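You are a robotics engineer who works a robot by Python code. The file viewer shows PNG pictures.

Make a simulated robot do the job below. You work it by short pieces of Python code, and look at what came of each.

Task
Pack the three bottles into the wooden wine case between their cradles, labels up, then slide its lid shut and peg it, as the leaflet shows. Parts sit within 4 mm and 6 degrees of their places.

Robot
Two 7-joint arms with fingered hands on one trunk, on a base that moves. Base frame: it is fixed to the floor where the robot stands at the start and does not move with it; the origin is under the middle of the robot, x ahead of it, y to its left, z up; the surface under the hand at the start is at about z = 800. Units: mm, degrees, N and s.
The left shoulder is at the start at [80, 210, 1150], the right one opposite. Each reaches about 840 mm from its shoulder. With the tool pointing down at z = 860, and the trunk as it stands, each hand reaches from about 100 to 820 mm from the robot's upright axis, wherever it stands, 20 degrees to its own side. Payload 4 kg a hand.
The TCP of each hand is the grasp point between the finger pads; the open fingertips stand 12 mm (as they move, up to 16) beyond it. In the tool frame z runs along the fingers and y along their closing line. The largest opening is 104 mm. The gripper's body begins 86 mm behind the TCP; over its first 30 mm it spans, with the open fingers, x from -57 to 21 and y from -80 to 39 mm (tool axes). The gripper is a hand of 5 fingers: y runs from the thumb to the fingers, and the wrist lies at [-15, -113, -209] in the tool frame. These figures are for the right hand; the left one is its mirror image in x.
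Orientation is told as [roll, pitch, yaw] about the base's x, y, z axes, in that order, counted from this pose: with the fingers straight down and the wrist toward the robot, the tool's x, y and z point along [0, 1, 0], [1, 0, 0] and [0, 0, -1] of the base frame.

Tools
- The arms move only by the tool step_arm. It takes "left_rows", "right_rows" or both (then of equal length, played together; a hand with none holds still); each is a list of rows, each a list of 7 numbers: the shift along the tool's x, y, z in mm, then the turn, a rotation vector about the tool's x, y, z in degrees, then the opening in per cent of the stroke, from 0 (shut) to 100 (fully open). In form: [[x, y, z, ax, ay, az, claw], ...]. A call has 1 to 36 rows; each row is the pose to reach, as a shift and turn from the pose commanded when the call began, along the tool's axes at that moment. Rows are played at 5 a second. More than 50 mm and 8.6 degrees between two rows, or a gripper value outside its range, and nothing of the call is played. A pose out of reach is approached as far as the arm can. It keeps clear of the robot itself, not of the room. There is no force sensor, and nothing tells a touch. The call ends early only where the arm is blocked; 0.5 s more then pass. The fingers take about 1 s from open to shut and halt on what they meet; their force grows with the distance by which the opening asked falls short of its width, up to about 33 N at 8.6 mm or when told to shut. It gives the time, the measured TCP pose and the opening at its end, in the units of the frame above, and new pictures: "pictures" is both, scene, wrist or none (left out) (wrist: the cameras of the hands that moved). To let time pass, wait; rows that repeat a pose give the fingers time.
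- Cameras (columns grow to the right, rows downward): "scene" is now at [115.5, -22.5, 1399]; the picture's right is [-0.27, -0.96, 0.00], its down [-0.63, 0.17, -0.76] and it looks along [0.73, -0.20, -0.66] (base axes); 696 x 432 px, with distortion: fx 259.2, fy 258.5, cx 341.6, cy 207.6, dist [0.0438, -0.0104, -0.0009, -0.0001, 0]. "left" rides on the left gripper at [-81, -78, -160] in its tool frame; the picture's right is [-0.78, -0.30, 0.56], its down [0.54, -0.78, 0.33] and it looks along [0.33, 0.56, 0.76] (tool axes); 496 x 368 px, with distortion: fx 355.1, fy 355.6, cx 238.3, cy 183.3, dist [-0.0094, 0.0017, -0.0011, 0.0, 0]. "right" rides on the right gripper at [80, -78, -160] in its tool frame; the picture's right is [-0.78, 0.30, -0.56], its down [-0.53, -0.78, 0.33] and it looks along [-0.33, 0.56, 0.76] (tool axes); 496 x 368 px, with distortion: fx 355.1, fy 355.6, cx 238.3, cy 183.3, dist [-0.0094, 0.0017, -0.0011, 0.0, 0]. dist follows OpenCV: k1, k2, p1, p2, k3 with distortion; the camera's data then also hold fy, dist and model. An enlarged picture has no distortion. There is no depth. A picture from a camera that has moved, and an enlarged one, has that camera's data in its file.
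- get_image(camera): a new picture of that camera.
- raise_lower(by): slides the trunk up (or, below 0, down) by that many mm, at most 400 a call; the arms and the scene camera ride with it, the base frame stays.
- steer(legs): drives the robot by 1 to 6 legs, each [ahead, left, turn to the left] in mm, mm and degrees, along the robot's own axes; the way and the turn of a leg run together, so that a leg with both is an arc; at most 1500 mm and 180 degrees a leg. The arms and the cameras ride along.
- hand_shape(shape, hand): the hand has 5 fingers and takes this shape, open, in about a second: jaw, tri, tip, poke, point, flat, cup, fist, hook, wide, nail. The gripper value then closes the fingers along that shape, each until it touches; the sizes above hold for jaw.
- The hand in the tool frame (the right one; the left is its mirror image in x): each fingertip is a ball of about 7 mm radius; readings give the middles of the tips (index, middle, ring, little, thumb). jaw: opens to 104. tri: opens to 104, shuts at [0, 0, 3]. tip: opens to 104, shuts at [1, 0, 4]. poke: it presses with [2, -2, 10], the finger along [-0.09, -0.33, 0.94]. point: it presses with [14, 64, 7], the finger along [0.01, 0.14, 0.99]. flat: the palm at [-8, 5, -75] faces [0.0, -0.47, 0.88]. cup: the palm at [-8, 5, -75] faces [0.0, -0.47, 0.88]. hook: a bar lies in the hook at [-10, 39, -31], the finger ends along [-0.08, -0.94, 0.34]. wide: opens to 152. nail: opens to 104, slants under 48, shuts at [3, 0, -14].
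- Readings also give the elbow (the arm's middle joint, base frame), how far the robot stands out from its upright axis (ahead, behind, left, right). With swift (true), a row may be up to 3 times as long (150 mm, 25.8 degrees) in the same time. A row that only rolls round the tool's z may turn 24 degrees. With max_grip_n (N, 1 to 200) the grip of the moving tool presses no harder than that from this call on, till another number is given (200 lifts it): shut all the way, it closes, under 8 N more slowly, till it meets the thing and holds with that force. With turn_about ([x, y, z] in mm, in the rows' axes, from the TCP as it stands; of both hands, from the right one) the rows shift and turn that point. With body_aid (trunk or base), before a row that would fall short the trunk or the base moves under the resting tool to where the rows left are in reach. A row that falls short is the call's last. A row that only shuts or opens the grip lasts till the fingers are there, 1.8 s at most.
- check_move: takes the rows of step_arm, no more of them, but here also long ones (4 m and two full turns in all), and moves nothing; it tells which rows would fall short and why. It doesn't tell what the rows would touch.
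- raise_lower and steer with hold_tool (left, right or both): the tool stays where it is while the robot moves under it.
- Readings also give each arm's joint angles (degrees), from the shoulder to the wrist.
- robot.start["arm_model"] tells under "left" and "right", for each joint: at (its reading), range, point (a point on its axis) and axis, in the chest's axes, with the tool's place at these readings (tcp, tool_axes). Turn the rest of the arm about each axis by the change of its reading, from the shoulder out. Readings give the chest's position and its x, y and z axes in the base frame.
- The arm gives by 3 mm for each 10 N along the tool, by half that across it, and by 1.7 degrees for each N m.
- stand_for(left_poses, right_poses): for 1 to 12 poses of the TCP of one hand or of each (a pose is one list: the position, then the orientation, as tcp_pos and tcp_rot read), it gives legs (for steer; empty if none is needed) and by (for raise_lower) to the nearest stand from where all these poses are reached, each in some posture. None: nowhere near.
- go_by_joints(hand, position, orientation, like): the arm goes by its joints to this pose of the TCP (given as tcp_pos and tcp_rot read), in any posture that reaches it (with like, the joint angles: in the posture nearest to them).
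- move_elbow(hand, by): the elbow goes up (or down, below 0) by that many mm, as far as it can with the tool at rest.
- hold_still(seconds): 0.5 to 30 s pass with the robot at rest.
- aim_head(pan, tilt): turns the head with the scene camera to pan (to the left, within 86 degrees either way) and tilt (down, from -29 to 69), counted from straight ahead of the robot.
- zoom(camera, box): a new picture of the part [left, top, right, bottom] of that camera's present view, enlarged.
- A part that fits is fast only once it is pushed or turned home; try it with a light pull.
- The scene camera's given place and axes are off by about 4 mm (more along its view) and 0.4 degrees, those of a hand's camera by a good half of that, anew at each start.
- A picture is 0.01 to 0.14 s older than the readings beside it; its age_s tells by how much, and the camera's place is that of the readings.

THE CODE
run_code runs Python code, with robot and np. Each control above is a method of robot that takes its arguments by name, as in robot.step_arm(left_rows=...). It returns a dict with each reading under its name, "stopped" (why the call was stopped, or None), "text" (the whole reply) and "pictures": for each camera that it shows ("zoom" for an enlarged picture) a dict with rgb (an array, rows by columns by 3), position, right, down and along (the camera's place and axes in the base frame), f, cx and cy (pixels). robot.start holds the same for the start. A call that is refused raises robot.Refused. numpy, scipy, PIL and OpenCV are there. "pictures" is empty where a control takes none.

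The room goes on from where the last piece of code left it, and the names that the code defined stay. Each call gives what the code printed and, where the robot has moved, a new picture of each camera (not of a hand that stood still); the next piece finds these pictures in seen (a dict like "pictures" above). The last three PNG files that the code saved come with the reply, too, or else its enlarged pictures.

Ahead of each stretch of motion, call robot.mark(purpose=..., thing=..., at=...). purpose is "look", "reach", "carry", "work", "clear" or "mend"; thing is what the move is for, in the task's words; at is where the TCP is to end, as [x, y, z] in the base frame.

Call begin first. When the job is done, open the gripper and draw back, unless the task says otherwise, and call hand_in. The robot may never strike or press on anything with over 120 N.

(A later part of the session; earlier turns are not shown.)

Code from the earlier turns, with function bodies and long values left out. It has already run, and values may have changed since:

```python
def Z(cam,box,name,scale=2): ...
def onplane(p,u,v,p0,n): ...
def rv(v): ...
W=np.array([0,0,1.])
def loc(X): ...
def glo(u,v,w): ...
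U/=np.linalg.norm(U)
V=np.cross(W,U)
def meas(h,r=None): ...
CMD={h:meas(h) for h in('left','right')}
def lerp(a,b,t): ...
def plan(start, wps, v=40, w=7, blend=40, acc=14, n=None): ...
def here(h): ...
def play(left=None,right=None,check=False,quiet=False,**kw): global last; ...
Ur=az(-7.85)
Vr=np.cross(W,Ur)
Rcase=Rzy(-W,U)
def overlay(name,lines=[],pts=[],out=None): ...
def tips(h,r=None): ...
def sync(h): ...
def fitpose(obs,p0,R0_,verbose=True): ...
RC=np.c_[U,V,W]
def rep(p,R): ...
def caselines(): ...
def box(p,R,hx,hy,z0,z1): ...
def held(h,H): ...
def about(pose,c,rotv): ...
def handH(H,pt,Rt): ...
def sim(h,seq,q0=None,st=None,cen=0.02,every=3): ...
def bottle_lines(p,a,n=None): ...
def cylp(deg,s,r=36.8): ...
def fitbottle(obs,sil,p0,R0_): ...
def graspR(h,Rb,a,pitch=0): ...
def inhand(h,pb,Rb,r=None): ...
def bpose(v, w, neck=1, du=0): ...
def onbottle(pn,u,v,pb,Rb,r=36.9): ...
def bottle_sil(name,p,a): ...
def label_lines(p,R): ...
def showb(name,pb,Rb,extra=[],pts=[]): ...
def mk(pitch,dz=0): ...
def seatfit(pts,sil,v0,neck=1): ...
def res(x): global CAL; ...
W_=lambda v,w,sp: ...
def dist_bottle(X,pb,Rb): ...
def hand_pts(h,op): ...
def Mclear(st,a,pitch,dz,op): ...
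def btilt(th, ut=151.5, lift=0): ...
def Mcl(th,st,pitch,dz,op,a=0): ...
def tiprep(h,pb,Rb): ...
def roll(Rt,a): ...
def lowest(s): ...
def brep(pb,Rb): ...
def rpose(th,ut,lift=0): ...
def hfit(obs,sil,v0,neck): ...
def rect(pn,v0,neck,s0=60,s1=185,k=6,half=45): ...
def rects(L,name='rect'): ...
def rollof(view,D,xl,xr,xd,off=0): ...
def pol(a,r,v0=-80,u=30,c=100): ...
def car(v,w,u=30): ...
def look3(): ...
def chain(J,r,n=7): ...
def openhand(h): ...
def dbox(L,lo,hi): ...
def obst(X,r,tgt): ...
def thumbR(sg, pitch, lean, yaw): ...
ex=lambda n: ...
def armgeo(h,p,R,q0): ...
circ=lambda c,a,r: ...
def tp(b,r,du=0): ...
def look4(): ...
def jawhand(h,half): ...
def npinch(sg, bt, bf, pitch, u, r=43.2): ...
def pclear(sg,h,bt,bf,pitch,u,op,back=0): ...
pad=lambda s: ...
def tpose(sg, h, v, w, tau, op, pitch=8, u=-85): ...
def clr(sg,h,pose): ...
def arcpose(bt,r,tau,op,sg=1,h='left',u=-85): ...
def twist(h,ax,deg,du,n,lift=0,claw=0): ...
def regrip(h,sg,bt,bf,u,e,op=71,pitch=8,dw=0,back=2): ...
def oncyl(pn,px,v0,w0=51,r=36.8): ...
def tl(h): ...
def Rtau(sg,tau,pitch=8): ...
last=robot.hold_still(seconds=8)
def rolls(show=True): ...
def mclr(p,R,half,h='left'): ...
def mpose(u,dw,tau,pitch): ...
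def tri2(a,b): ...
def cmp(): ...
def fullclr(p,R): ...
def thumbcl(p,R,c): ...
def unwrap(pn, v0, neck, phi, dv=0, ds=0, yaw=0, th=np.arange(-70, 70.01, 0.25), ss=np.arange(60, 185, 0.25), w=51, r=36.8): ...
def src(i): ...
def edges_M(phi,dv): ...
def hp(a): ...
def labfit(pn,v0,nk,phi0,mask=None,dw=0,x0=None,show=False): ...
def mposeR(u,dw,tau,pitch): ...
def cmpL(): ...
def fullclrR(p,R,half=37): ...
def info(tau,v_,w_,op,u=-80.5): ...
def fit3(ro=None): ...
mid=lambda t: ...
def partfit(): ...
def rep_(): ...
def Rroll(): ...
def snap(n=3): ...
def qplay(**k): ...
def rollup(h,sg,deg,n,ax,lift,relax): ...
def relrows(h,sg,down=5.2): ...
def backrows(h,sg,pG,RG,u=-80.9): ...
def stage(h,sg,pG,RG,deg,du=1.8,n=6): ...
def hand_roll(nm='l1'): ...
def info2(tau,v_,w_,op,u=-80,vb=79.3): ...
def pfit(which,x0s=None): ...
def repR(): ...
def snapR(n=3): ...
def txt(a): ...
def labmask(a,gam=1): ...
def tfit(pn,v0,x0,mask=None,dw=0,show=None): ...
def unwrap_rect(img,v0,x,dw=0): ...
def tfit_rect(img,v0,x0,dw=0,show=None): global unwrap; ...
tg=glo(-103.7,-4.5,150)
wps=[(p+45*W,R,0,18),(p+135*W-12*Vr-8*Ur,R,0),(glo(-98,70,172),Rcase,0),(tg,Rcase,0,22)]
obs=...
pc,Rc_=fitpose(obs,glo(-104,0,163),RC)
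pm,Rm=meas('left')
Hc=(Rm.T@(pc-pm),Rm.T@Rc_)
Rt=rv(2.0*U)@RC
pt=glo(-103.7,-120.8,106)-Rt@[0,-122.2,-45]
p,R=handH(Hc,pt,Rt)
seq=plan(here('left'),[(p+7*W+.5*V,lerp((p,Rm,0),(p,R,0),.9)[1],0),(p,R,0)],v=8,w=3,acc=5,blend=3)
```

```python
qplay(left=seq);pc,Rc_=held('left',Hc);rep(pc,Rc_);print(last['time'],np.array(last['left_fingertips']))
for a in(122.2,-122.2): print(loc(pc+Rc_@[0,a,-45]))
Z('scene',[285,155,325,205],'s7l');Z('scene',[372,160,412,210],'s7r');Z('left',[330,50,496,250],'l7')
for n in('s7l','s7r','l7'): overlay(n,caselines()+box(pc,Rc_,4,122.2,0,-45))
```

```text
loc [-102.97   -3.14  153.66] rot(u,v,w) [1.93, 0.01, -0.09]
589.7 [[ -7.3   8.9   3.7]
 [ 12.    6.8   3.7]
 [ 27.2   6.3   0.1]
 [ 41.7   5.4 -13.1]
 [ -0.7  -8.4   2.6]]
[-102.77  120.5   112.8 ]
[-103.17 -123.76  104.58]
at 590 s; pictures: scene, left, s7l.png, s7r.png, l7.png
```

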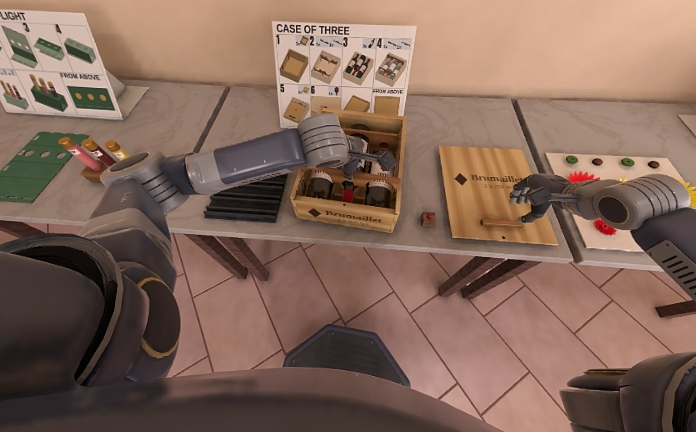

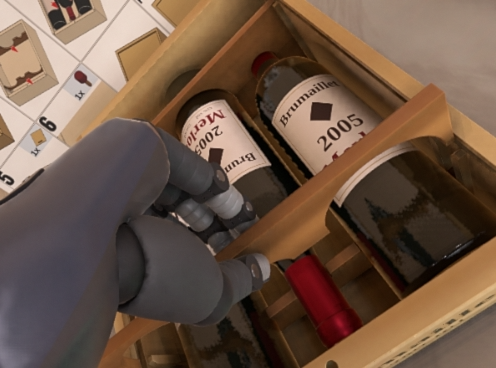

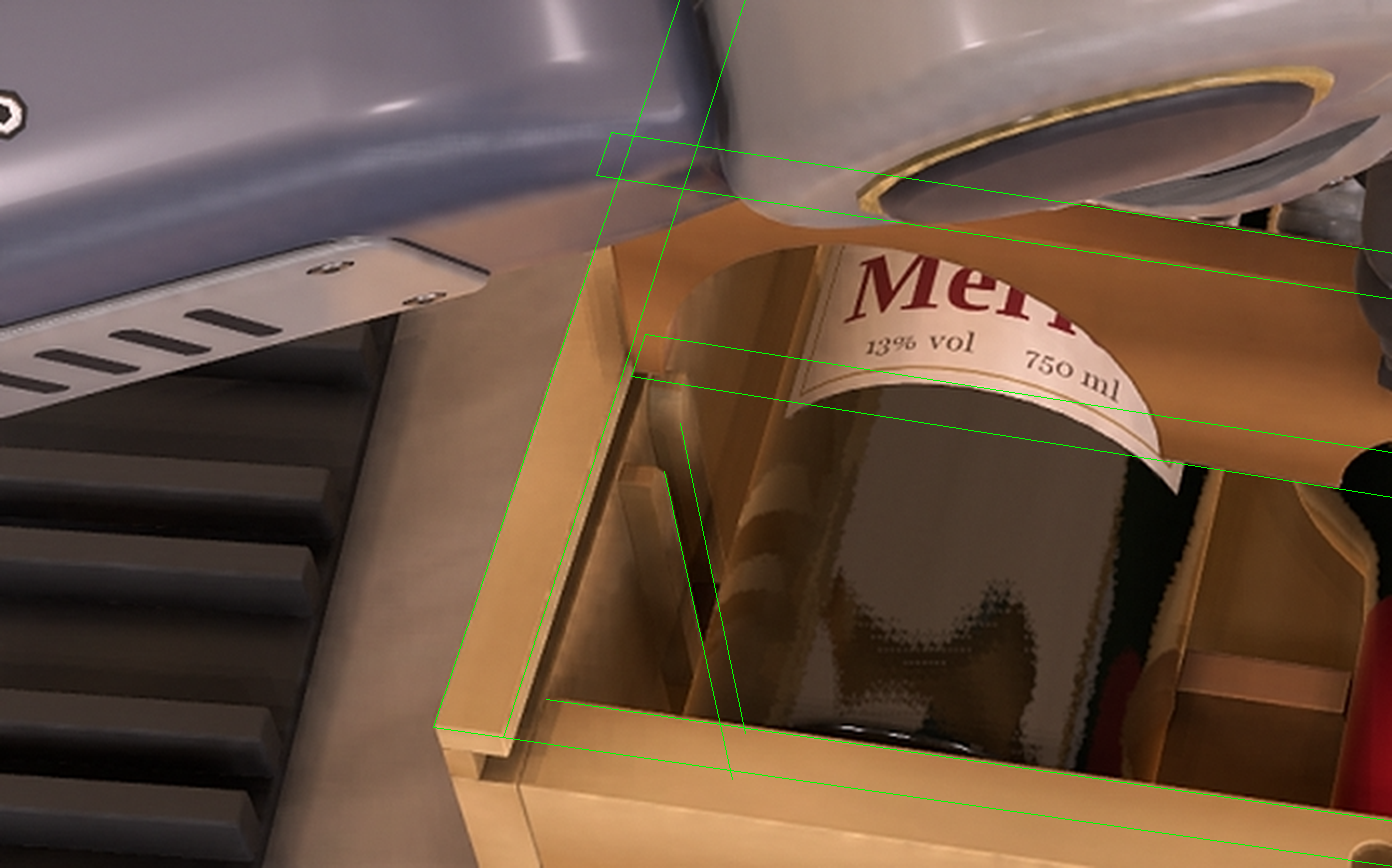

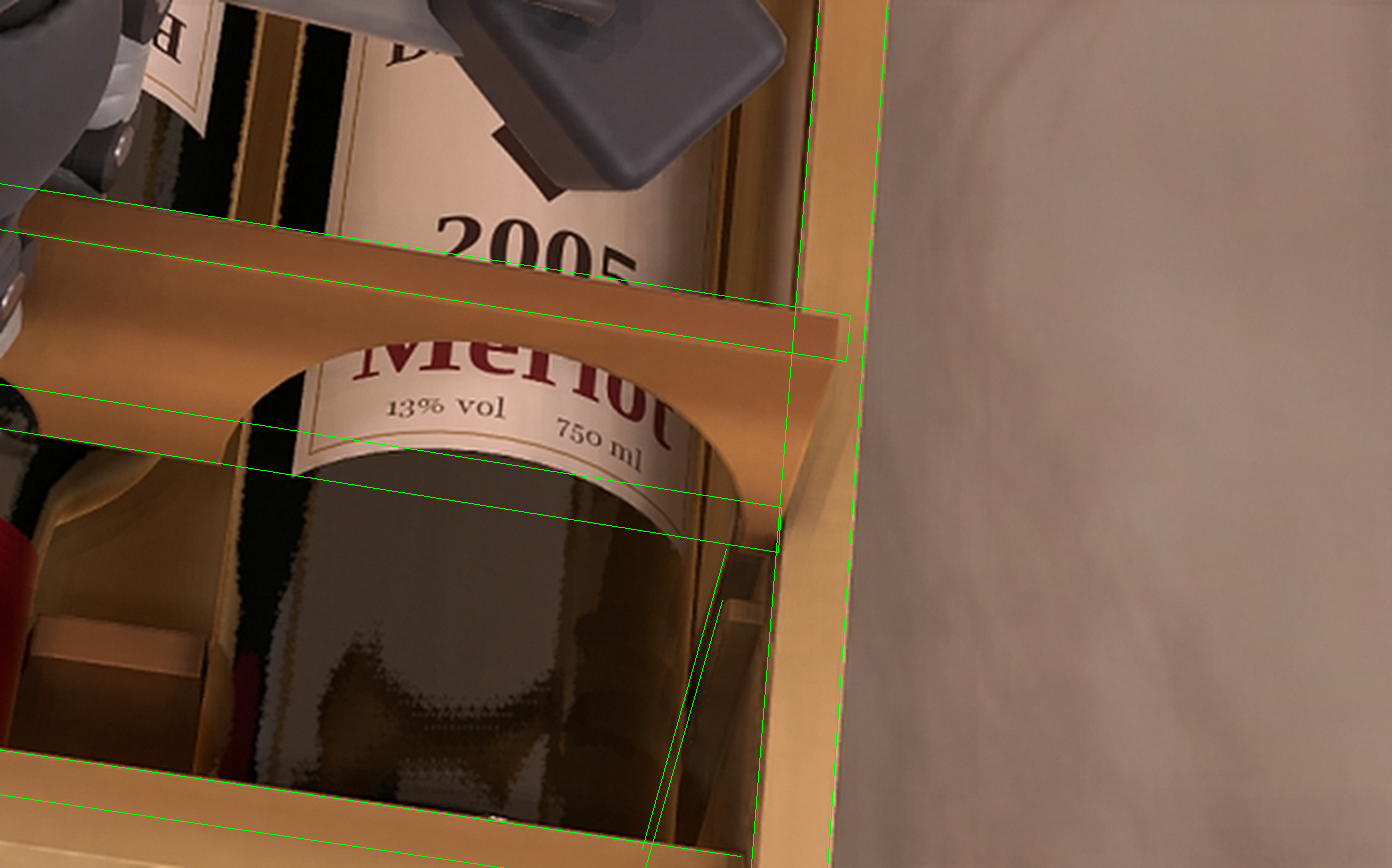

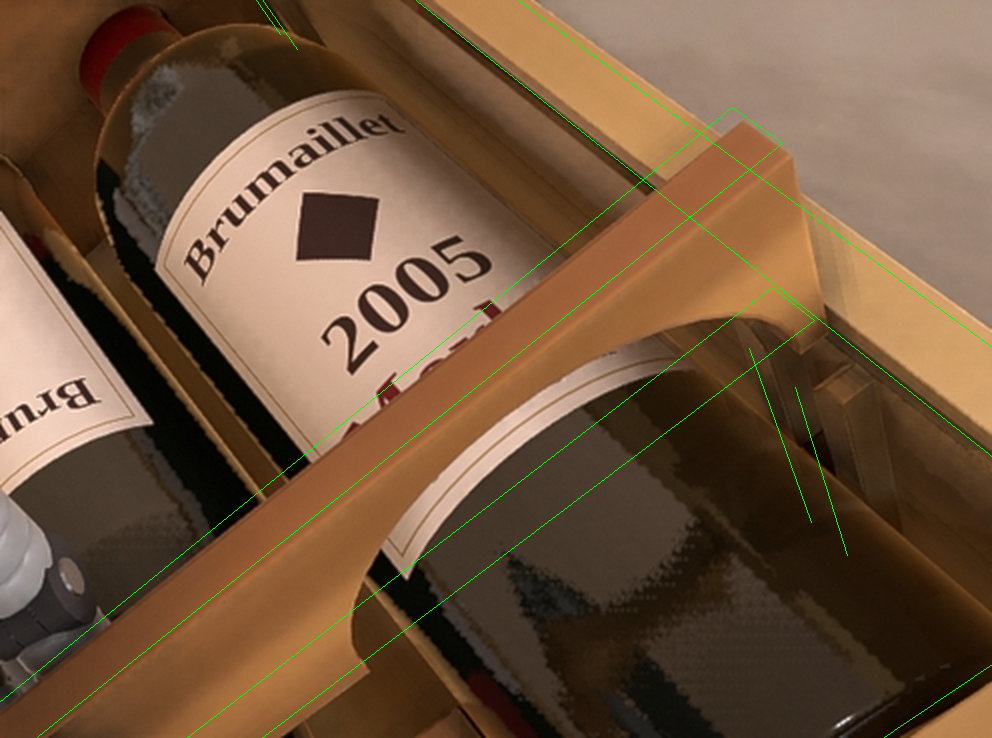

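```python
obs=[((-4,122.2,-45),'s7l',633,374),((-4,117.5,-45),'s7l',662,376),((-4,42.5,-45),'s7l',1161,458),
((-4,-42.5,-45),'s7r',221,464),((-4,-117.5,-45),'s7r',741,544),((-4,-122.2,0),'s7r',836,363),((4,-122.2,0),'s7r',839,318),
((4,-122.2,0),'l7',745,122),((-4,-122.2,0),'l7',793,158),((-4,-122.2,-45),'l7',826,336),((-4,-117.5,-45),'l7',802,354),((-4,-42.5,-45),'l7',370,668)]
pc2,Rc2=fitpose(obs,pc,Rc_);rep(pc2,Rc2)
for a in(122.2,-122.2): print(loc(pc2+Rc2@[0,a,-45]),loc(pc2+Rc2@[0,a,0]))
print(onplane('l7',845,402,glo(0,0,97.4),W), loc(onplane('l7',845,402,glo(0,0,97.4),W)),loc(onplane('l7',815,387,glo(0,0,97.4),W)))
print(loc(onplane('s7r',722,600,glo(0,0,97.4),W)),loc(onplane('s7l',660,468,glo(0,0,97.4),W)),loc(onplane('s7l',685,390,glo(0,0,97.4),W)))
```

```text
res [-1, -2, 1, 1, -5, 0, 2, 1, 2, 7, -2, 3, 0, 1, -3, -3, 0, 0, 4, -6, -3, -2, -8, 3]
loc [-104.39   -0.85  155.  ] rot(u,v,w) [0.1, -0.71, -1.84]
[-99.91 121.35 110.24] [-100.47  121.28  155.24]
[-107.75 -122.92  109.77] [-108.31 -122.99  154.76]
[ 566.32 -270.47  897.9 ] [-116.47 -119.59   97.4 ] [-112.06 -118.57   97.4 ]
[-111.77 -117.19   97.4 ] [-111.36  117.11   97.4 ] [-96.35 117.08  97.4 ]
at 590 s; pictures: none, as the robot has not moved
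```

```python
for nm,a,b in [('top near',(836,363),(793,158)),('top far',(839,318),(745,122)),('117.5',(741,544),(802,354)),('42.5',(221,464),(370,668)),('rail',(724,600),(815,387)),('rail2',(722,622),(845,403))]:
    r=tri2(('s7r',a),('l7',b));print(nm,r if not isinstance(r,tuple) else (loc(r[0]),r[1:]), loc(r) if not isinstance(r,tuple) else '')
Z('scene',[385,178,405,198],'s7r2');Z('left',[425,110,485,170],'l72');Z('scene',[295,168,315,188],'s7l2')
```

```text
top near (array([-811.1 , -127.35, -645.1 ]), (array([-0.2,  0.3, -0.2]),)) 
top far (array([-804.52, -125.63, -644.  ]), (array([-0.3,  0.3, -0.2]),)) 
117.5 (array([-813.74, -122.1 , -686.1 ]), (array([-0.1,  0.2, -0.1]),)) 
42.5 (array([-825.33,  -49.15, -691.4 ]), (array([-0.6, -1.3, -0.5]),)) 
rail (array([-812.87, -122.31, -700.8 ]), (array([ 0.3, -0.8,  0.3]),)) 
rail2 (array([-818.31, -123.66, -698.3 ]), (array([ 0.4, -1.4,  0.5]),))
at 590 s; pictures: s7r2.png, l72.png, s7l2.png
```

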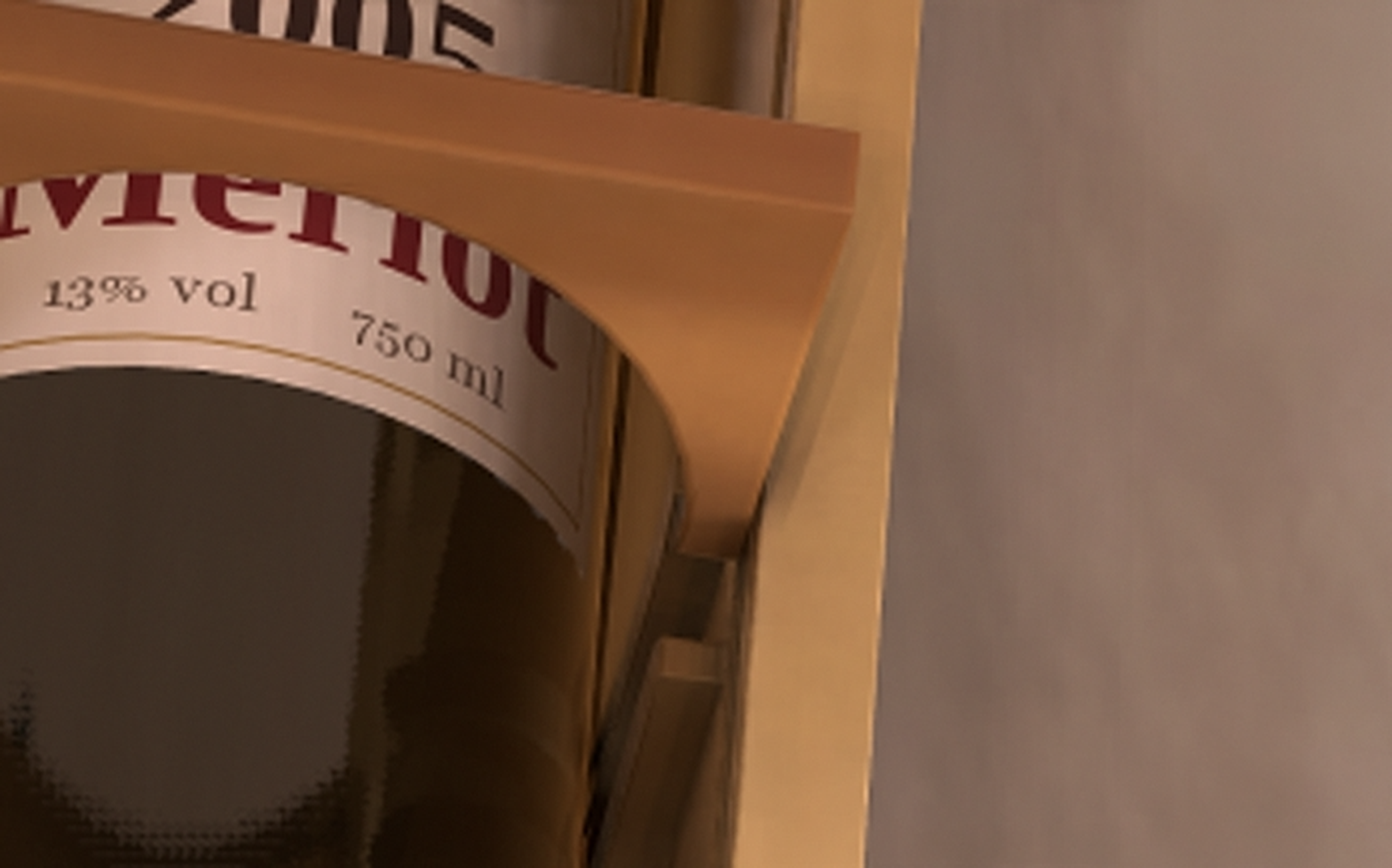

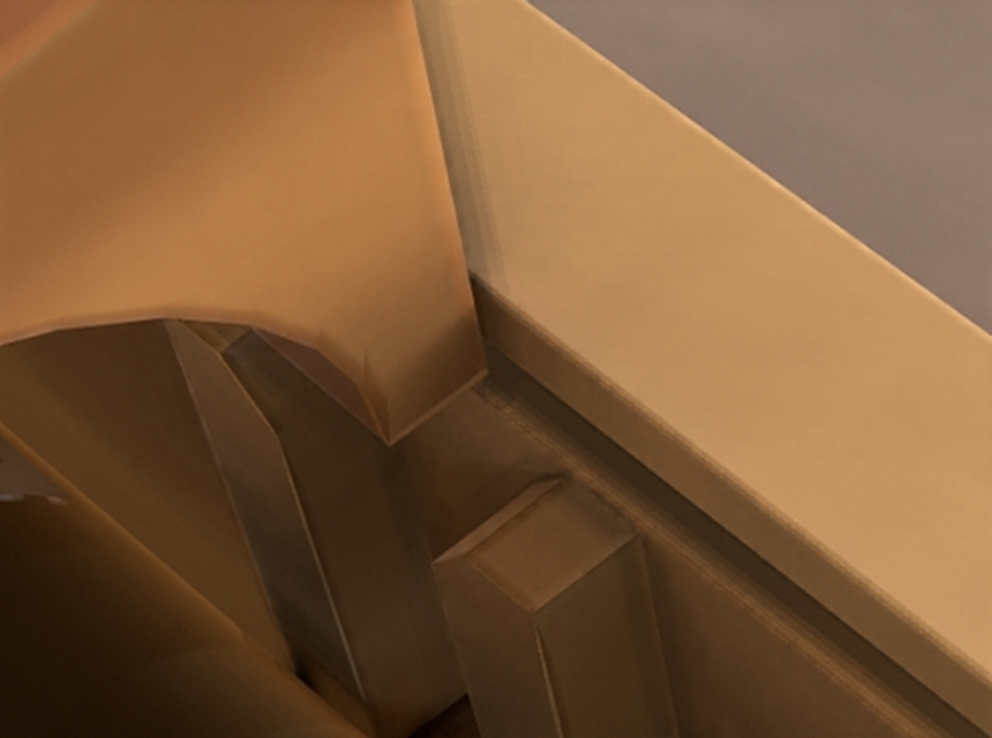

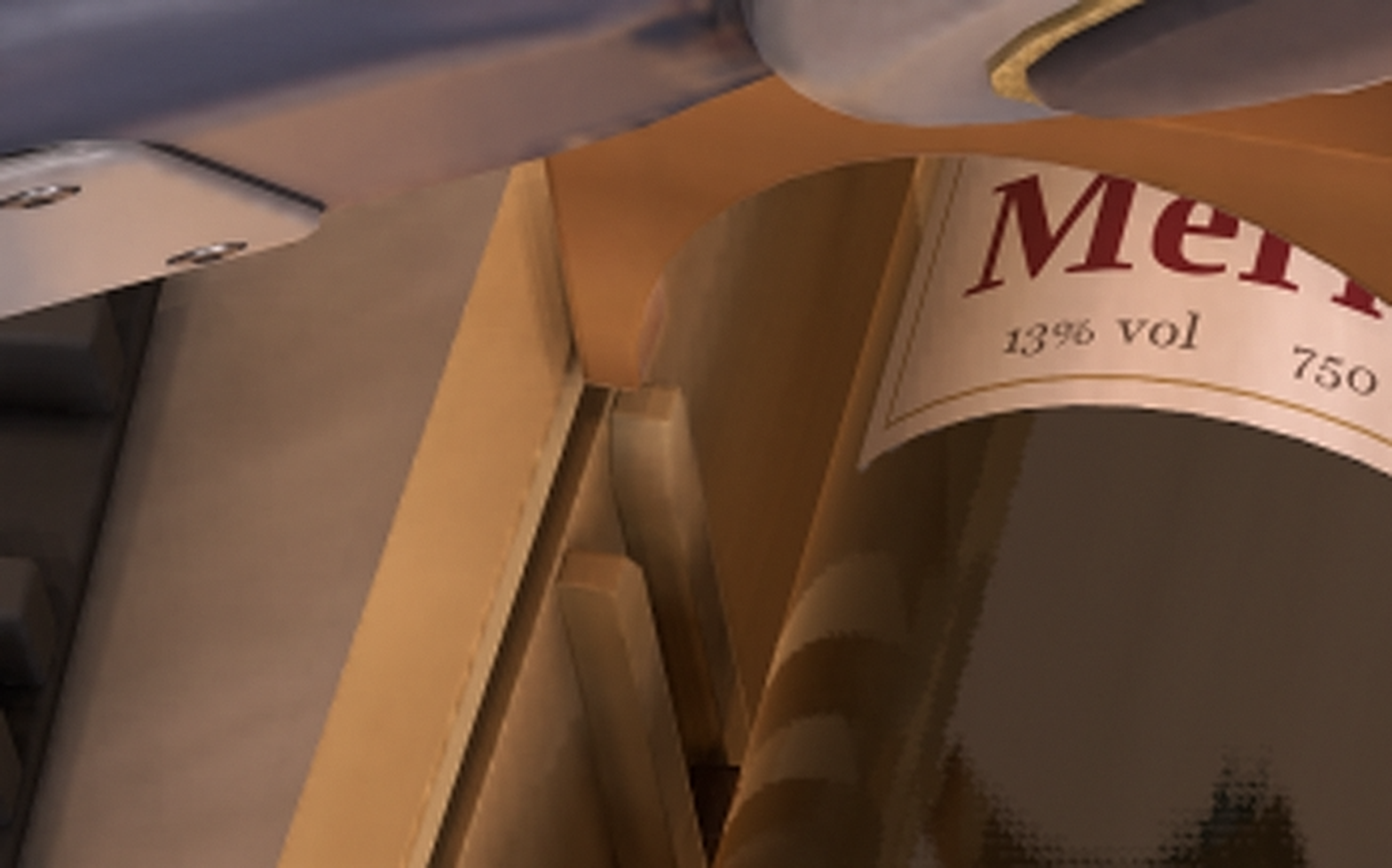

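```python
f=lambda n,a,w:loc(onplane(n,*a,glo(0,0,w),W)).round(1)
for w in (105,106.5,108): print('R',w,f('l72',(487,370),w),f('l72',(390,443),w),f('s7r2',(738,559),w))
print('rail near',f('l72',(470,560),97.4),f('l72',(570,480),97.4),f('l72',(537,610),97.4),f('s7r2',(662,638),97.4),f('s7r2',(660,677),97.4))
print('rail far',f('l72',(222,352),97.4),f('l72',(172,320),97.4))
for w in (110,112,114): print('L',w,f('s7l2',(581,382),w),f('s7l2',(640,388),w))
print('Lrail',f('s7l2',(628,556),97.4),f('s7l2',(668,421),97.4))
```

```text
R 105 [-110.  -123.6  105. ] [-109.9 -119.   105. ] [-108.2 -122.8  105. ]
R 106.5 [-110.6 -123.2  106.5] [-110.6 -118.7  106.5] [-109.3 -122.6  106.5]
R 108 [-111.3 -122.9  108. ] [-111.2 -118.3  108. ] [-110.4 -122.5  108. ]
rail near [-113.1 -119.1   97.4] [-113.  -124.1   97.4] [-116.7 -119.3   97.4] [-111.4 -118.3   97.4] [-115.2 -118.4   97.4]
rail far [ -98.5 -119.2   97.4] [ -95.8 -118.9   97.4]
L 110 [-103.5  121.6  110. ] [-103.3  116.7  110. ]
L 112 [-105.   120.9  112. ] [-104.8  116.   112. ]
L 114 [-106.6  120.3  114. ] [-106.3  115.3  114. ]
Lrail [-111.3  117.4   97.4] [-96.9 117.6  97.4]
at 590 s; pictures: none, as the robot has not moved
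```

```python
pm,Rm=meas('left');pcx,Rcx=about(held('left',Hc),glo(-103,-20,110),-0.85*W);pcx=pcx+V*1.2+W*.8
Hc=(Rm.T@(pcx-pm),Rm.T@Rcx);rep(pcx,Rcx)
p,R=CMD['left'];c=glo(-103.7,-122.8,105);rows=[]
for dw,a,y in ((2,0,.6),(5.5,0,.95),(10,.3,.95),(14,.7,.95),(18,1.1,.95)):
    q,Q=about((p,R),glo(-103.7,-62,105),y*W);q,Q=about((q,Q),c,-a*U);rows.append((q-W*(dw-a*1.5)+V*min(.8,dw*.06),Q,0))
qplay(left=rows);pc,Rc_=held('left',Hc);rep(pc,Rc_);print(last['time'],np.array(last['left_fingertips']))
for a in(122.2,-122.2): print(loc(pc+Rc_@[0,a,-45]))
Z('scene',[290,160,325,198],'s7l');Z('scene',[375,170,410,208],'s7r');Z('left',[370,50,496,200],'l7')
for n in('s7l','s7r','l7'): overlay(n,box(pc,Rc_,4,122.2,0,-45))
```

```text
loc [-102.72   -1.94  154.46] rot(u,v,w) [1.93, -0.01, -0.94]
loc [-101.86    1.08  135.27] rot(u,v,w) [0.82, 0.06, -0.15]
591.0 [[ -6.9   9.6   4.1]
 [ 11.5   7.9   3.9]
 [ 27.2   4.9   0.7]
 [ 41.7   5.4 -13.1]
 [ -0.7  -8.4   2.6]]
[-101.58  123.91   92.04]
[-102.23 -120.46   88.52]
at 591 s; pictures: scene, left, s7l.png, s7r.png, l7.png
```

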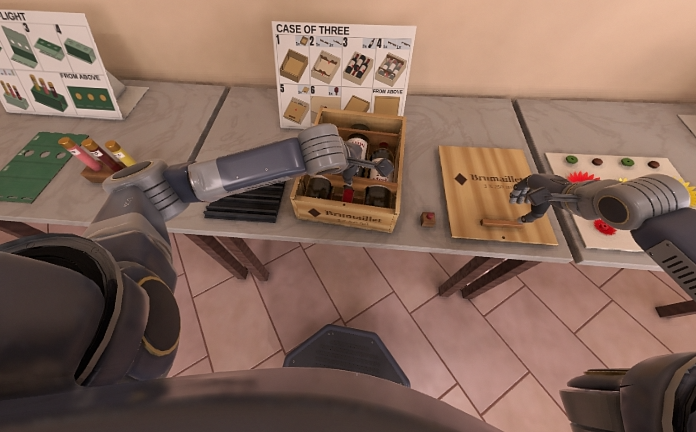

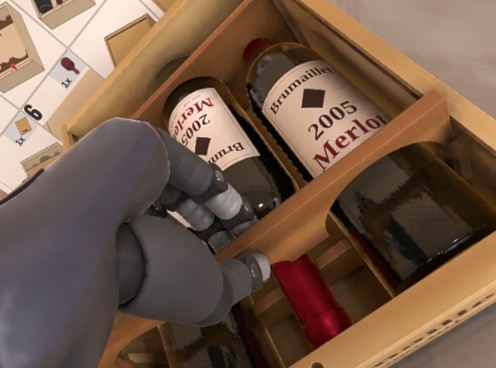

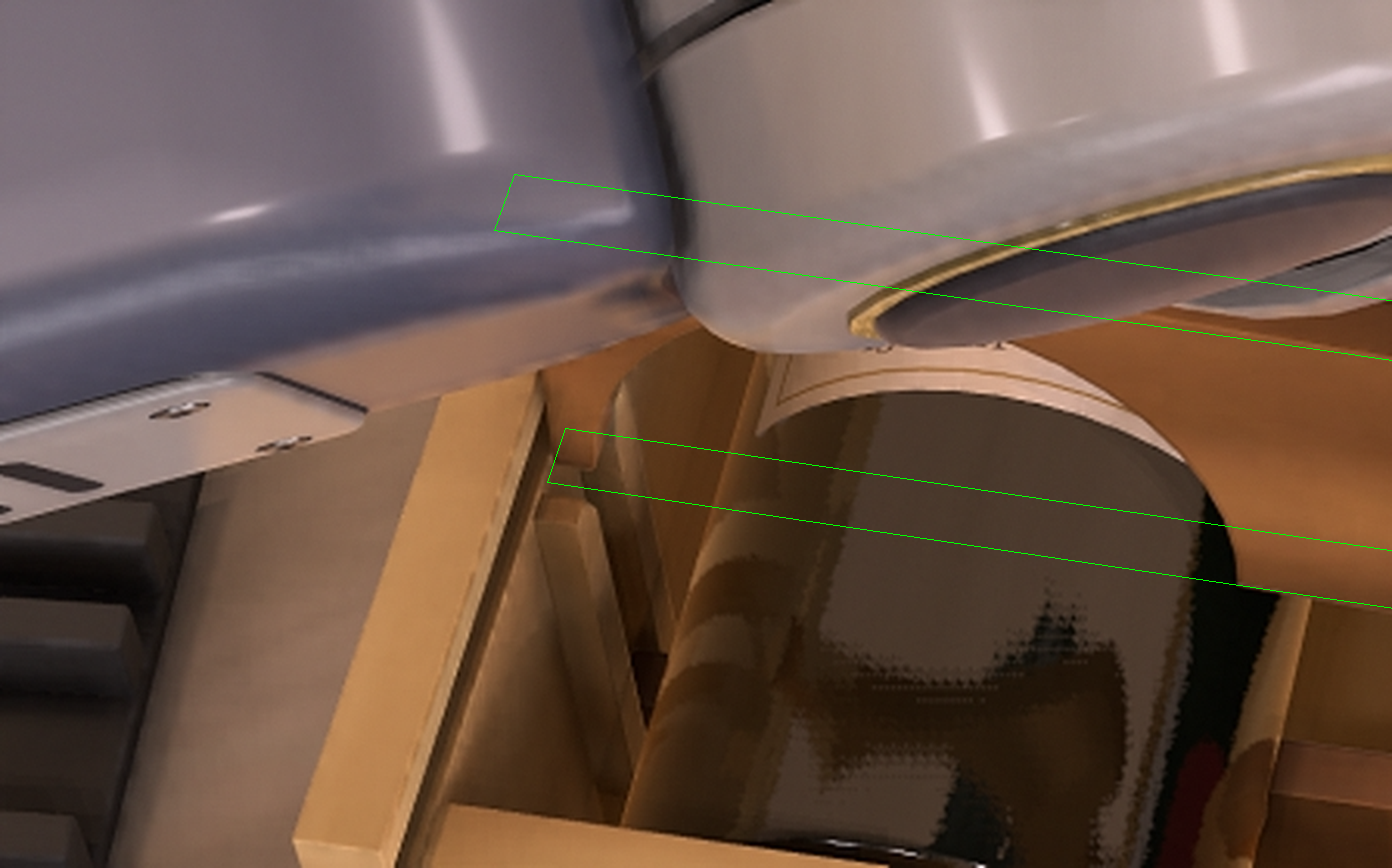

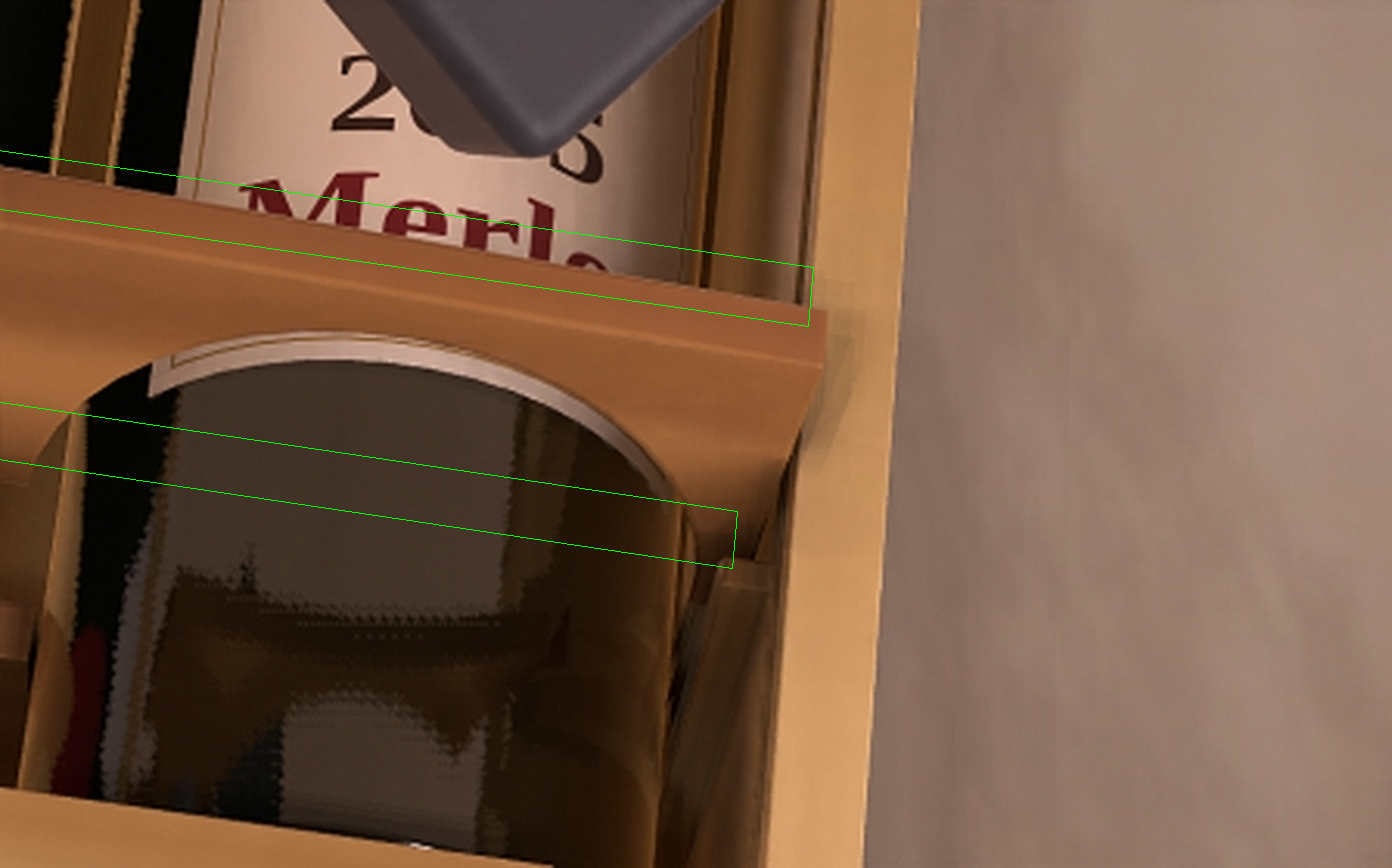

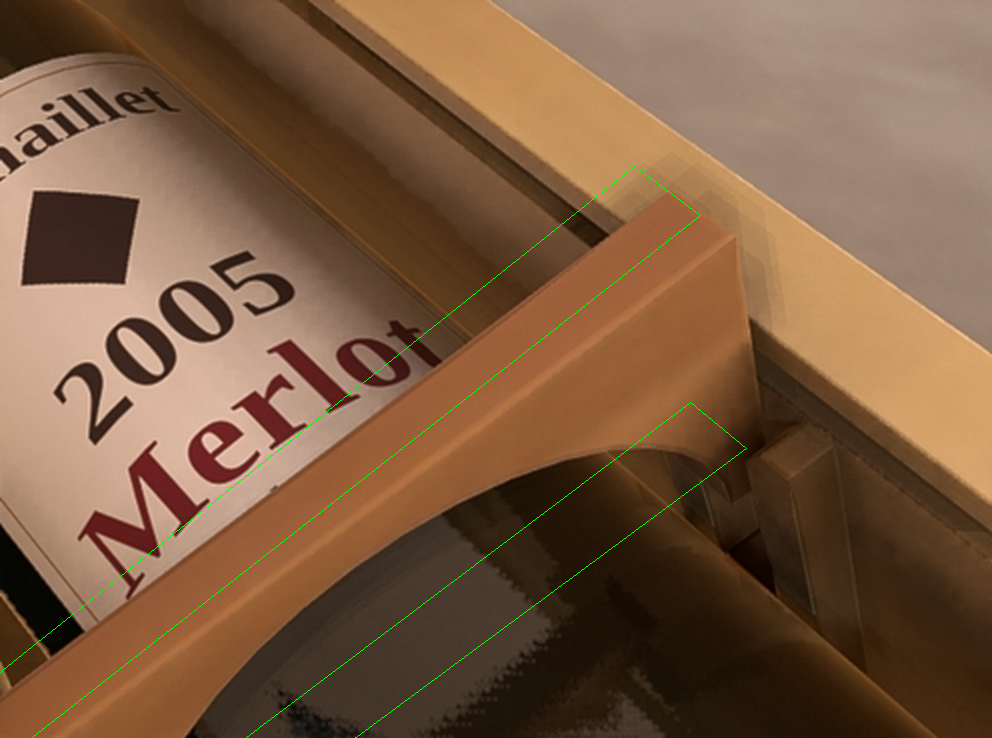

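```python
Z('scene',[299,171,315,187],'s7l2')
for w in (95,97.4,100): print('L',w,f('s7l',(553,464),w),f('s7l',(596,470),w))
for nm,a,b in [('top near',(822,367),(736,235)),('top far',(827,311),(671,190))]: print(nm,tri2(('s7r',a),('l7',b)))
obs=[((-4,122.2,-45),'s7l',553,464),((-4,117.5,-45),'s7l',596,470),((-4,42.5,-45),'s7l',1237,583),
((-4,-42.5,-45),'s7r',28,486),((-4,-122.2,0),'s7r',822,367),((4,-122.2,0),'s7r',827,311),
((4,-122.2,0),'l7',671,190),((-4,-122.2,0),'l7',736,235)]
pc2,Rc2=fitpose(obs,pc,Rc_);rep(pc2,Rc2)
for a in(122.2,-122.2): print(loc(pc2+Rc2@[0,a,-45]),loc(pc2+Rc2@[0,a,0]))
# with known u = slot centre
for n,a in (('s7l',(553,464)),('s7l',(1237,583)),('s7r',(28,486)),('s7r',(822,367))):
    print(n,a,loc(onplane(n,*a,glo(-107.7,0,0),U)).round(1))
print((meas('left')[0]-CMD['left'][0])@RC)
```

```text
L 95 [-105.  123.   95.] [-105.   117.9   95. ]
L 97.4 [-106.7  122.2   97.4] [-106.7  117.1   97.4]
L 100 [-108.6  121.3  100. ] [-108.6  116.3  100. ]
top near (array([-106.5, -123.6,  127.4]), array([ 0., -0.,  0.]))
top far (array([ -98.2, -123.8,  126.4]), array([-0.,  0., -0.]))
res [2, -1, -1, 0, -3, 1, 3, 0, 0, 1, 0, -1, 0, -2, 0, 1]
loc [-101.05   -1.67  133.35] rot(u,v,w) [3.06, 1.33, -0.55]
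[-100.82  122.76   94.93] [-99.79 120.35 139.86]
[-103.34 -121.28   81.91] [-102.3  -123.69  126.84]
s7l (553, 464) [-107.7  121.7   98.7]
s7l (1237, 583) [-107.7   42.3   93.9]
s7r (28, 486) [-107.7  -41.4   87.8]
s7r (822, 367) [-107.7 -123.4  129. ]
[ 2.6  -1.65 -2.03]
at 591 s; pictures: s7l2.png
```

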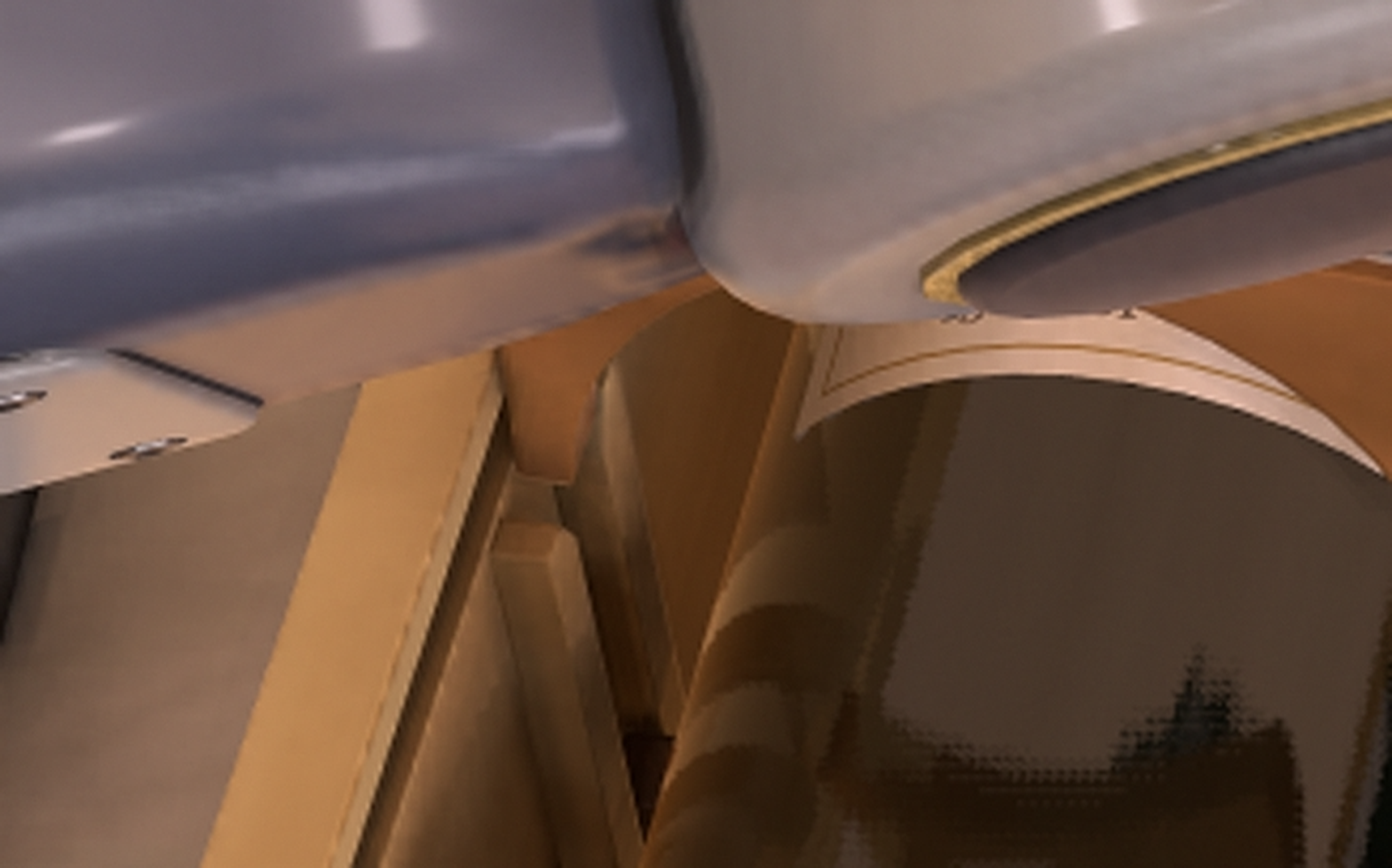

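```python
robot.mark(purpose='mend',thing='upper cradle for the near end (corner on the groove ledge)',at=list(map(float,glo(-103.7,-5,125))))
p,R=CMD['left'];c=glo(-103.7,122.8,97.4);rows=[]
for t in (.4,.8,1):
    q,Q=about((p,R),c,-2.0*t*U);rows.append((q-V*2.2*t-U*1.2*t,Q,0))
qplay(left=rows);pc,Rc_=held('left',Hc);rep(pc,Rc_);print(last['time'],np.array(last['left_fingertips']))
Z('scene',[290,160,325,198],'s7l');Z('scene',[375,170,410,208],'s7r');Z('left',[370,50,496,200],'l7')
```

```text
loc [-103.45    1.06  138.31] rot(u,v,w) [-1.01, -0.1, 0.03]
591.7 [[ -6.9   9.6   4.1]
 [ 11.5   7.9   3.9]
 [ 27.2   4.9   0.7]
 [ 41.7   5.4 -13.1]
 [ -0.7  -8.4   2.6]]
at 592 s; pictures: scene, left, s7l.png, s7r.png, l7.png
```

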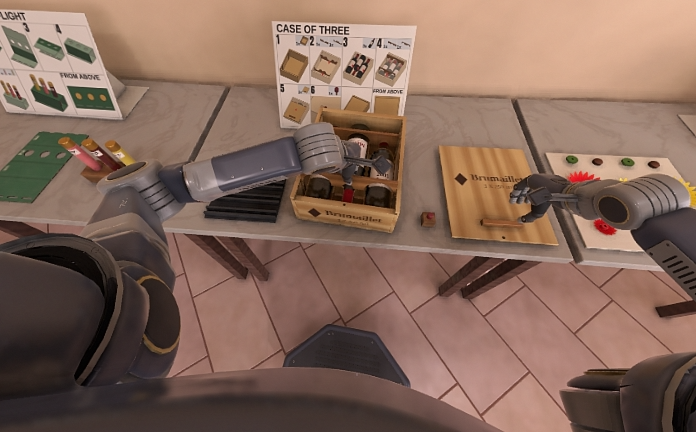

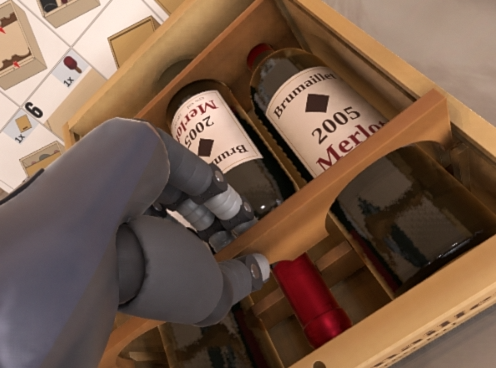

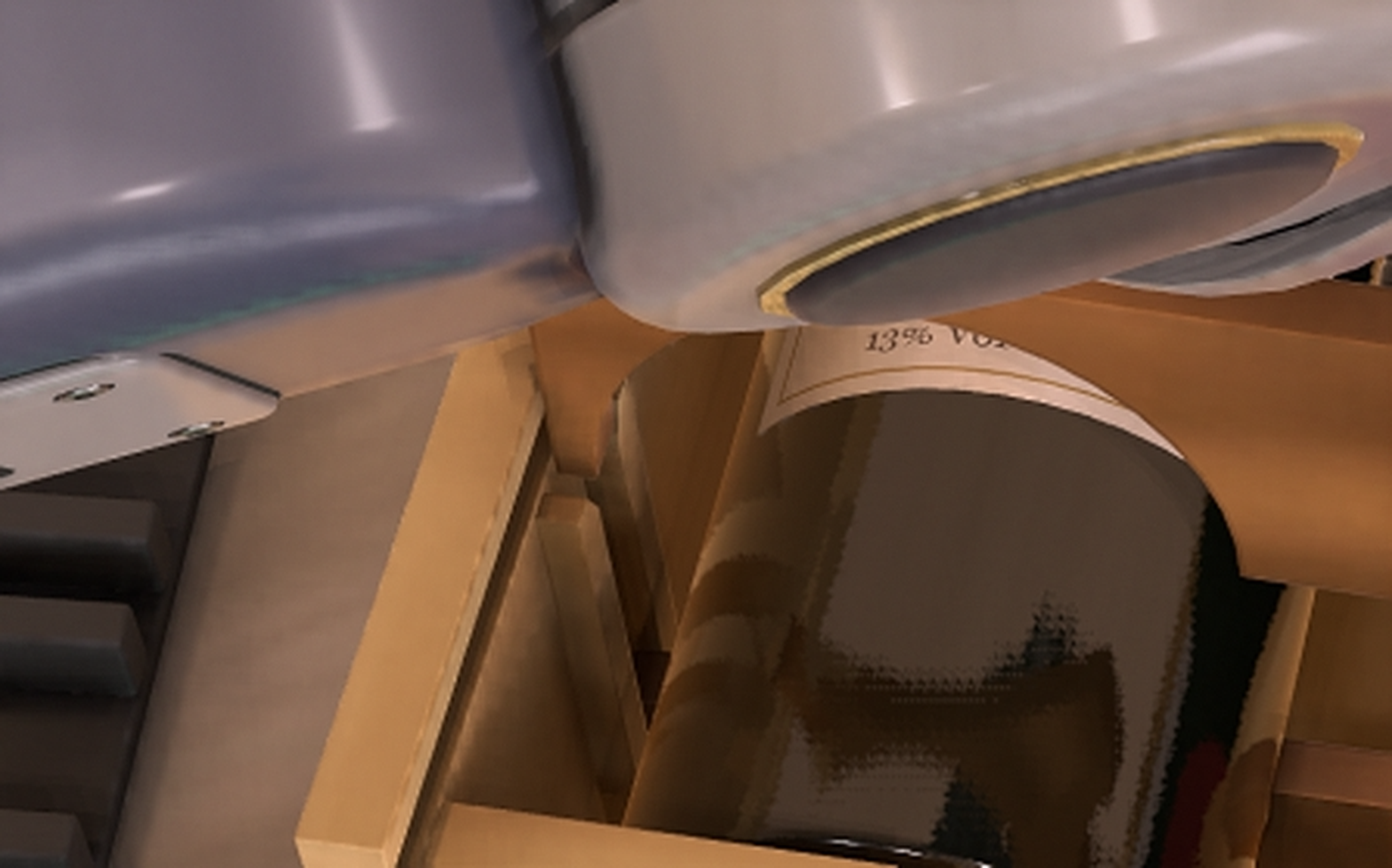

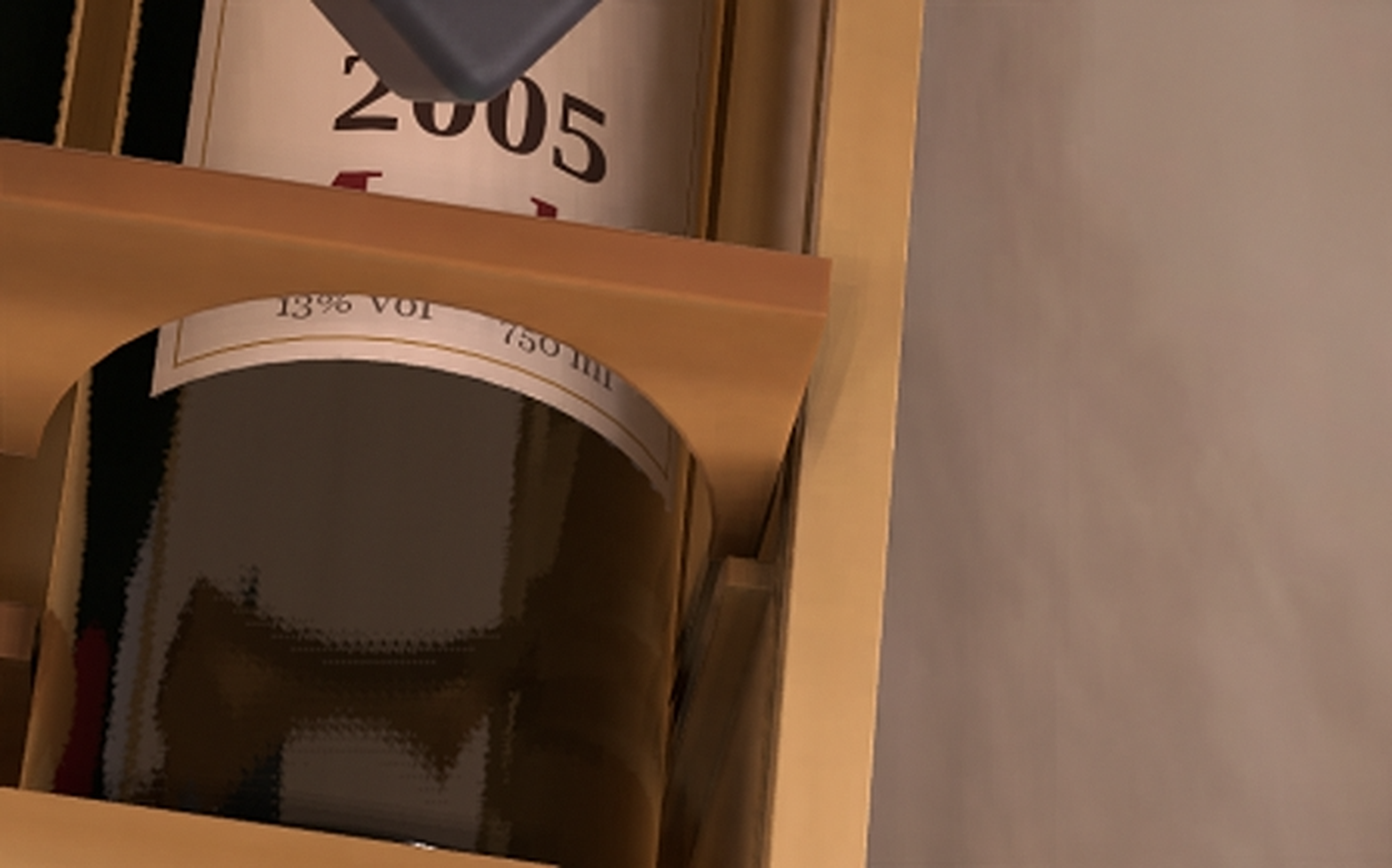

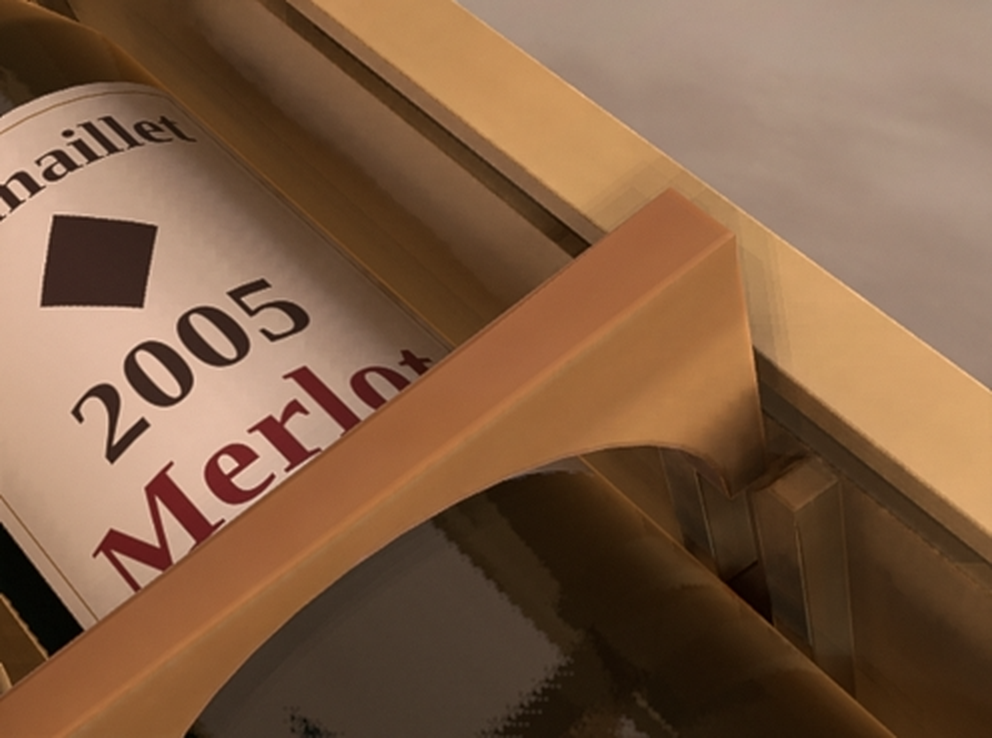

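```python
robot.mark(purpose='carry',thing='upper cradle for the near end',at=list(map(float,glo(-103.7,-5,86))))
for n,a in (('s7l',(557,474)),('s7l',(1239,576)),('s7r',(37,458)),('s7r',(827,316))):
    print(n,a,loc(onplane(n,*a,glo(-107.7,0,0),U)).round(1))
p,R=CMD['left'];c=glo(-103.7,-122.8,100);rows=[]
for dw,a in ((1.5,.1),(4,.35),(7,.7)):
    q,Q=about((p,R),c,-a*U);rows.append((q-W*dw-V*.7,Q,0))
qplay(left=rows);pc,Rc_=held('left',Hc);rep(pc,Rc_);print(last['time'],np.array(last['left_fingertips']))
Z('scene',[290,160,325,198],'s7l');Z('scene',[375,170,410,208],'s7r');Z('left',[370,50,496,200],'l7')
```

```text
s7l (557, 474) [-107.7  122.    96.6]
s7l (1239, 576) [-107.7   42.5   95.1]
s7r (37, 458) [-107.7  -41.6   93.2]
s7r (827, 316) [-107.7 -121.9  137.6]
loc [-104.69    1.28  131.23] rot(u,v,w) [-1.82, -0.09, 0.02]
592.6 [[ -6.9   9.6   4.1]
 [ 11.5   7.9   3.9]
 [ 27.2   4.9   0.7]
 [ 41.7   5.4 -13.1]
 [  0.3  -9.5   2.6]]
at 593 s; pictures: scene, left, s7l.png, s7r.png, l7.png
```

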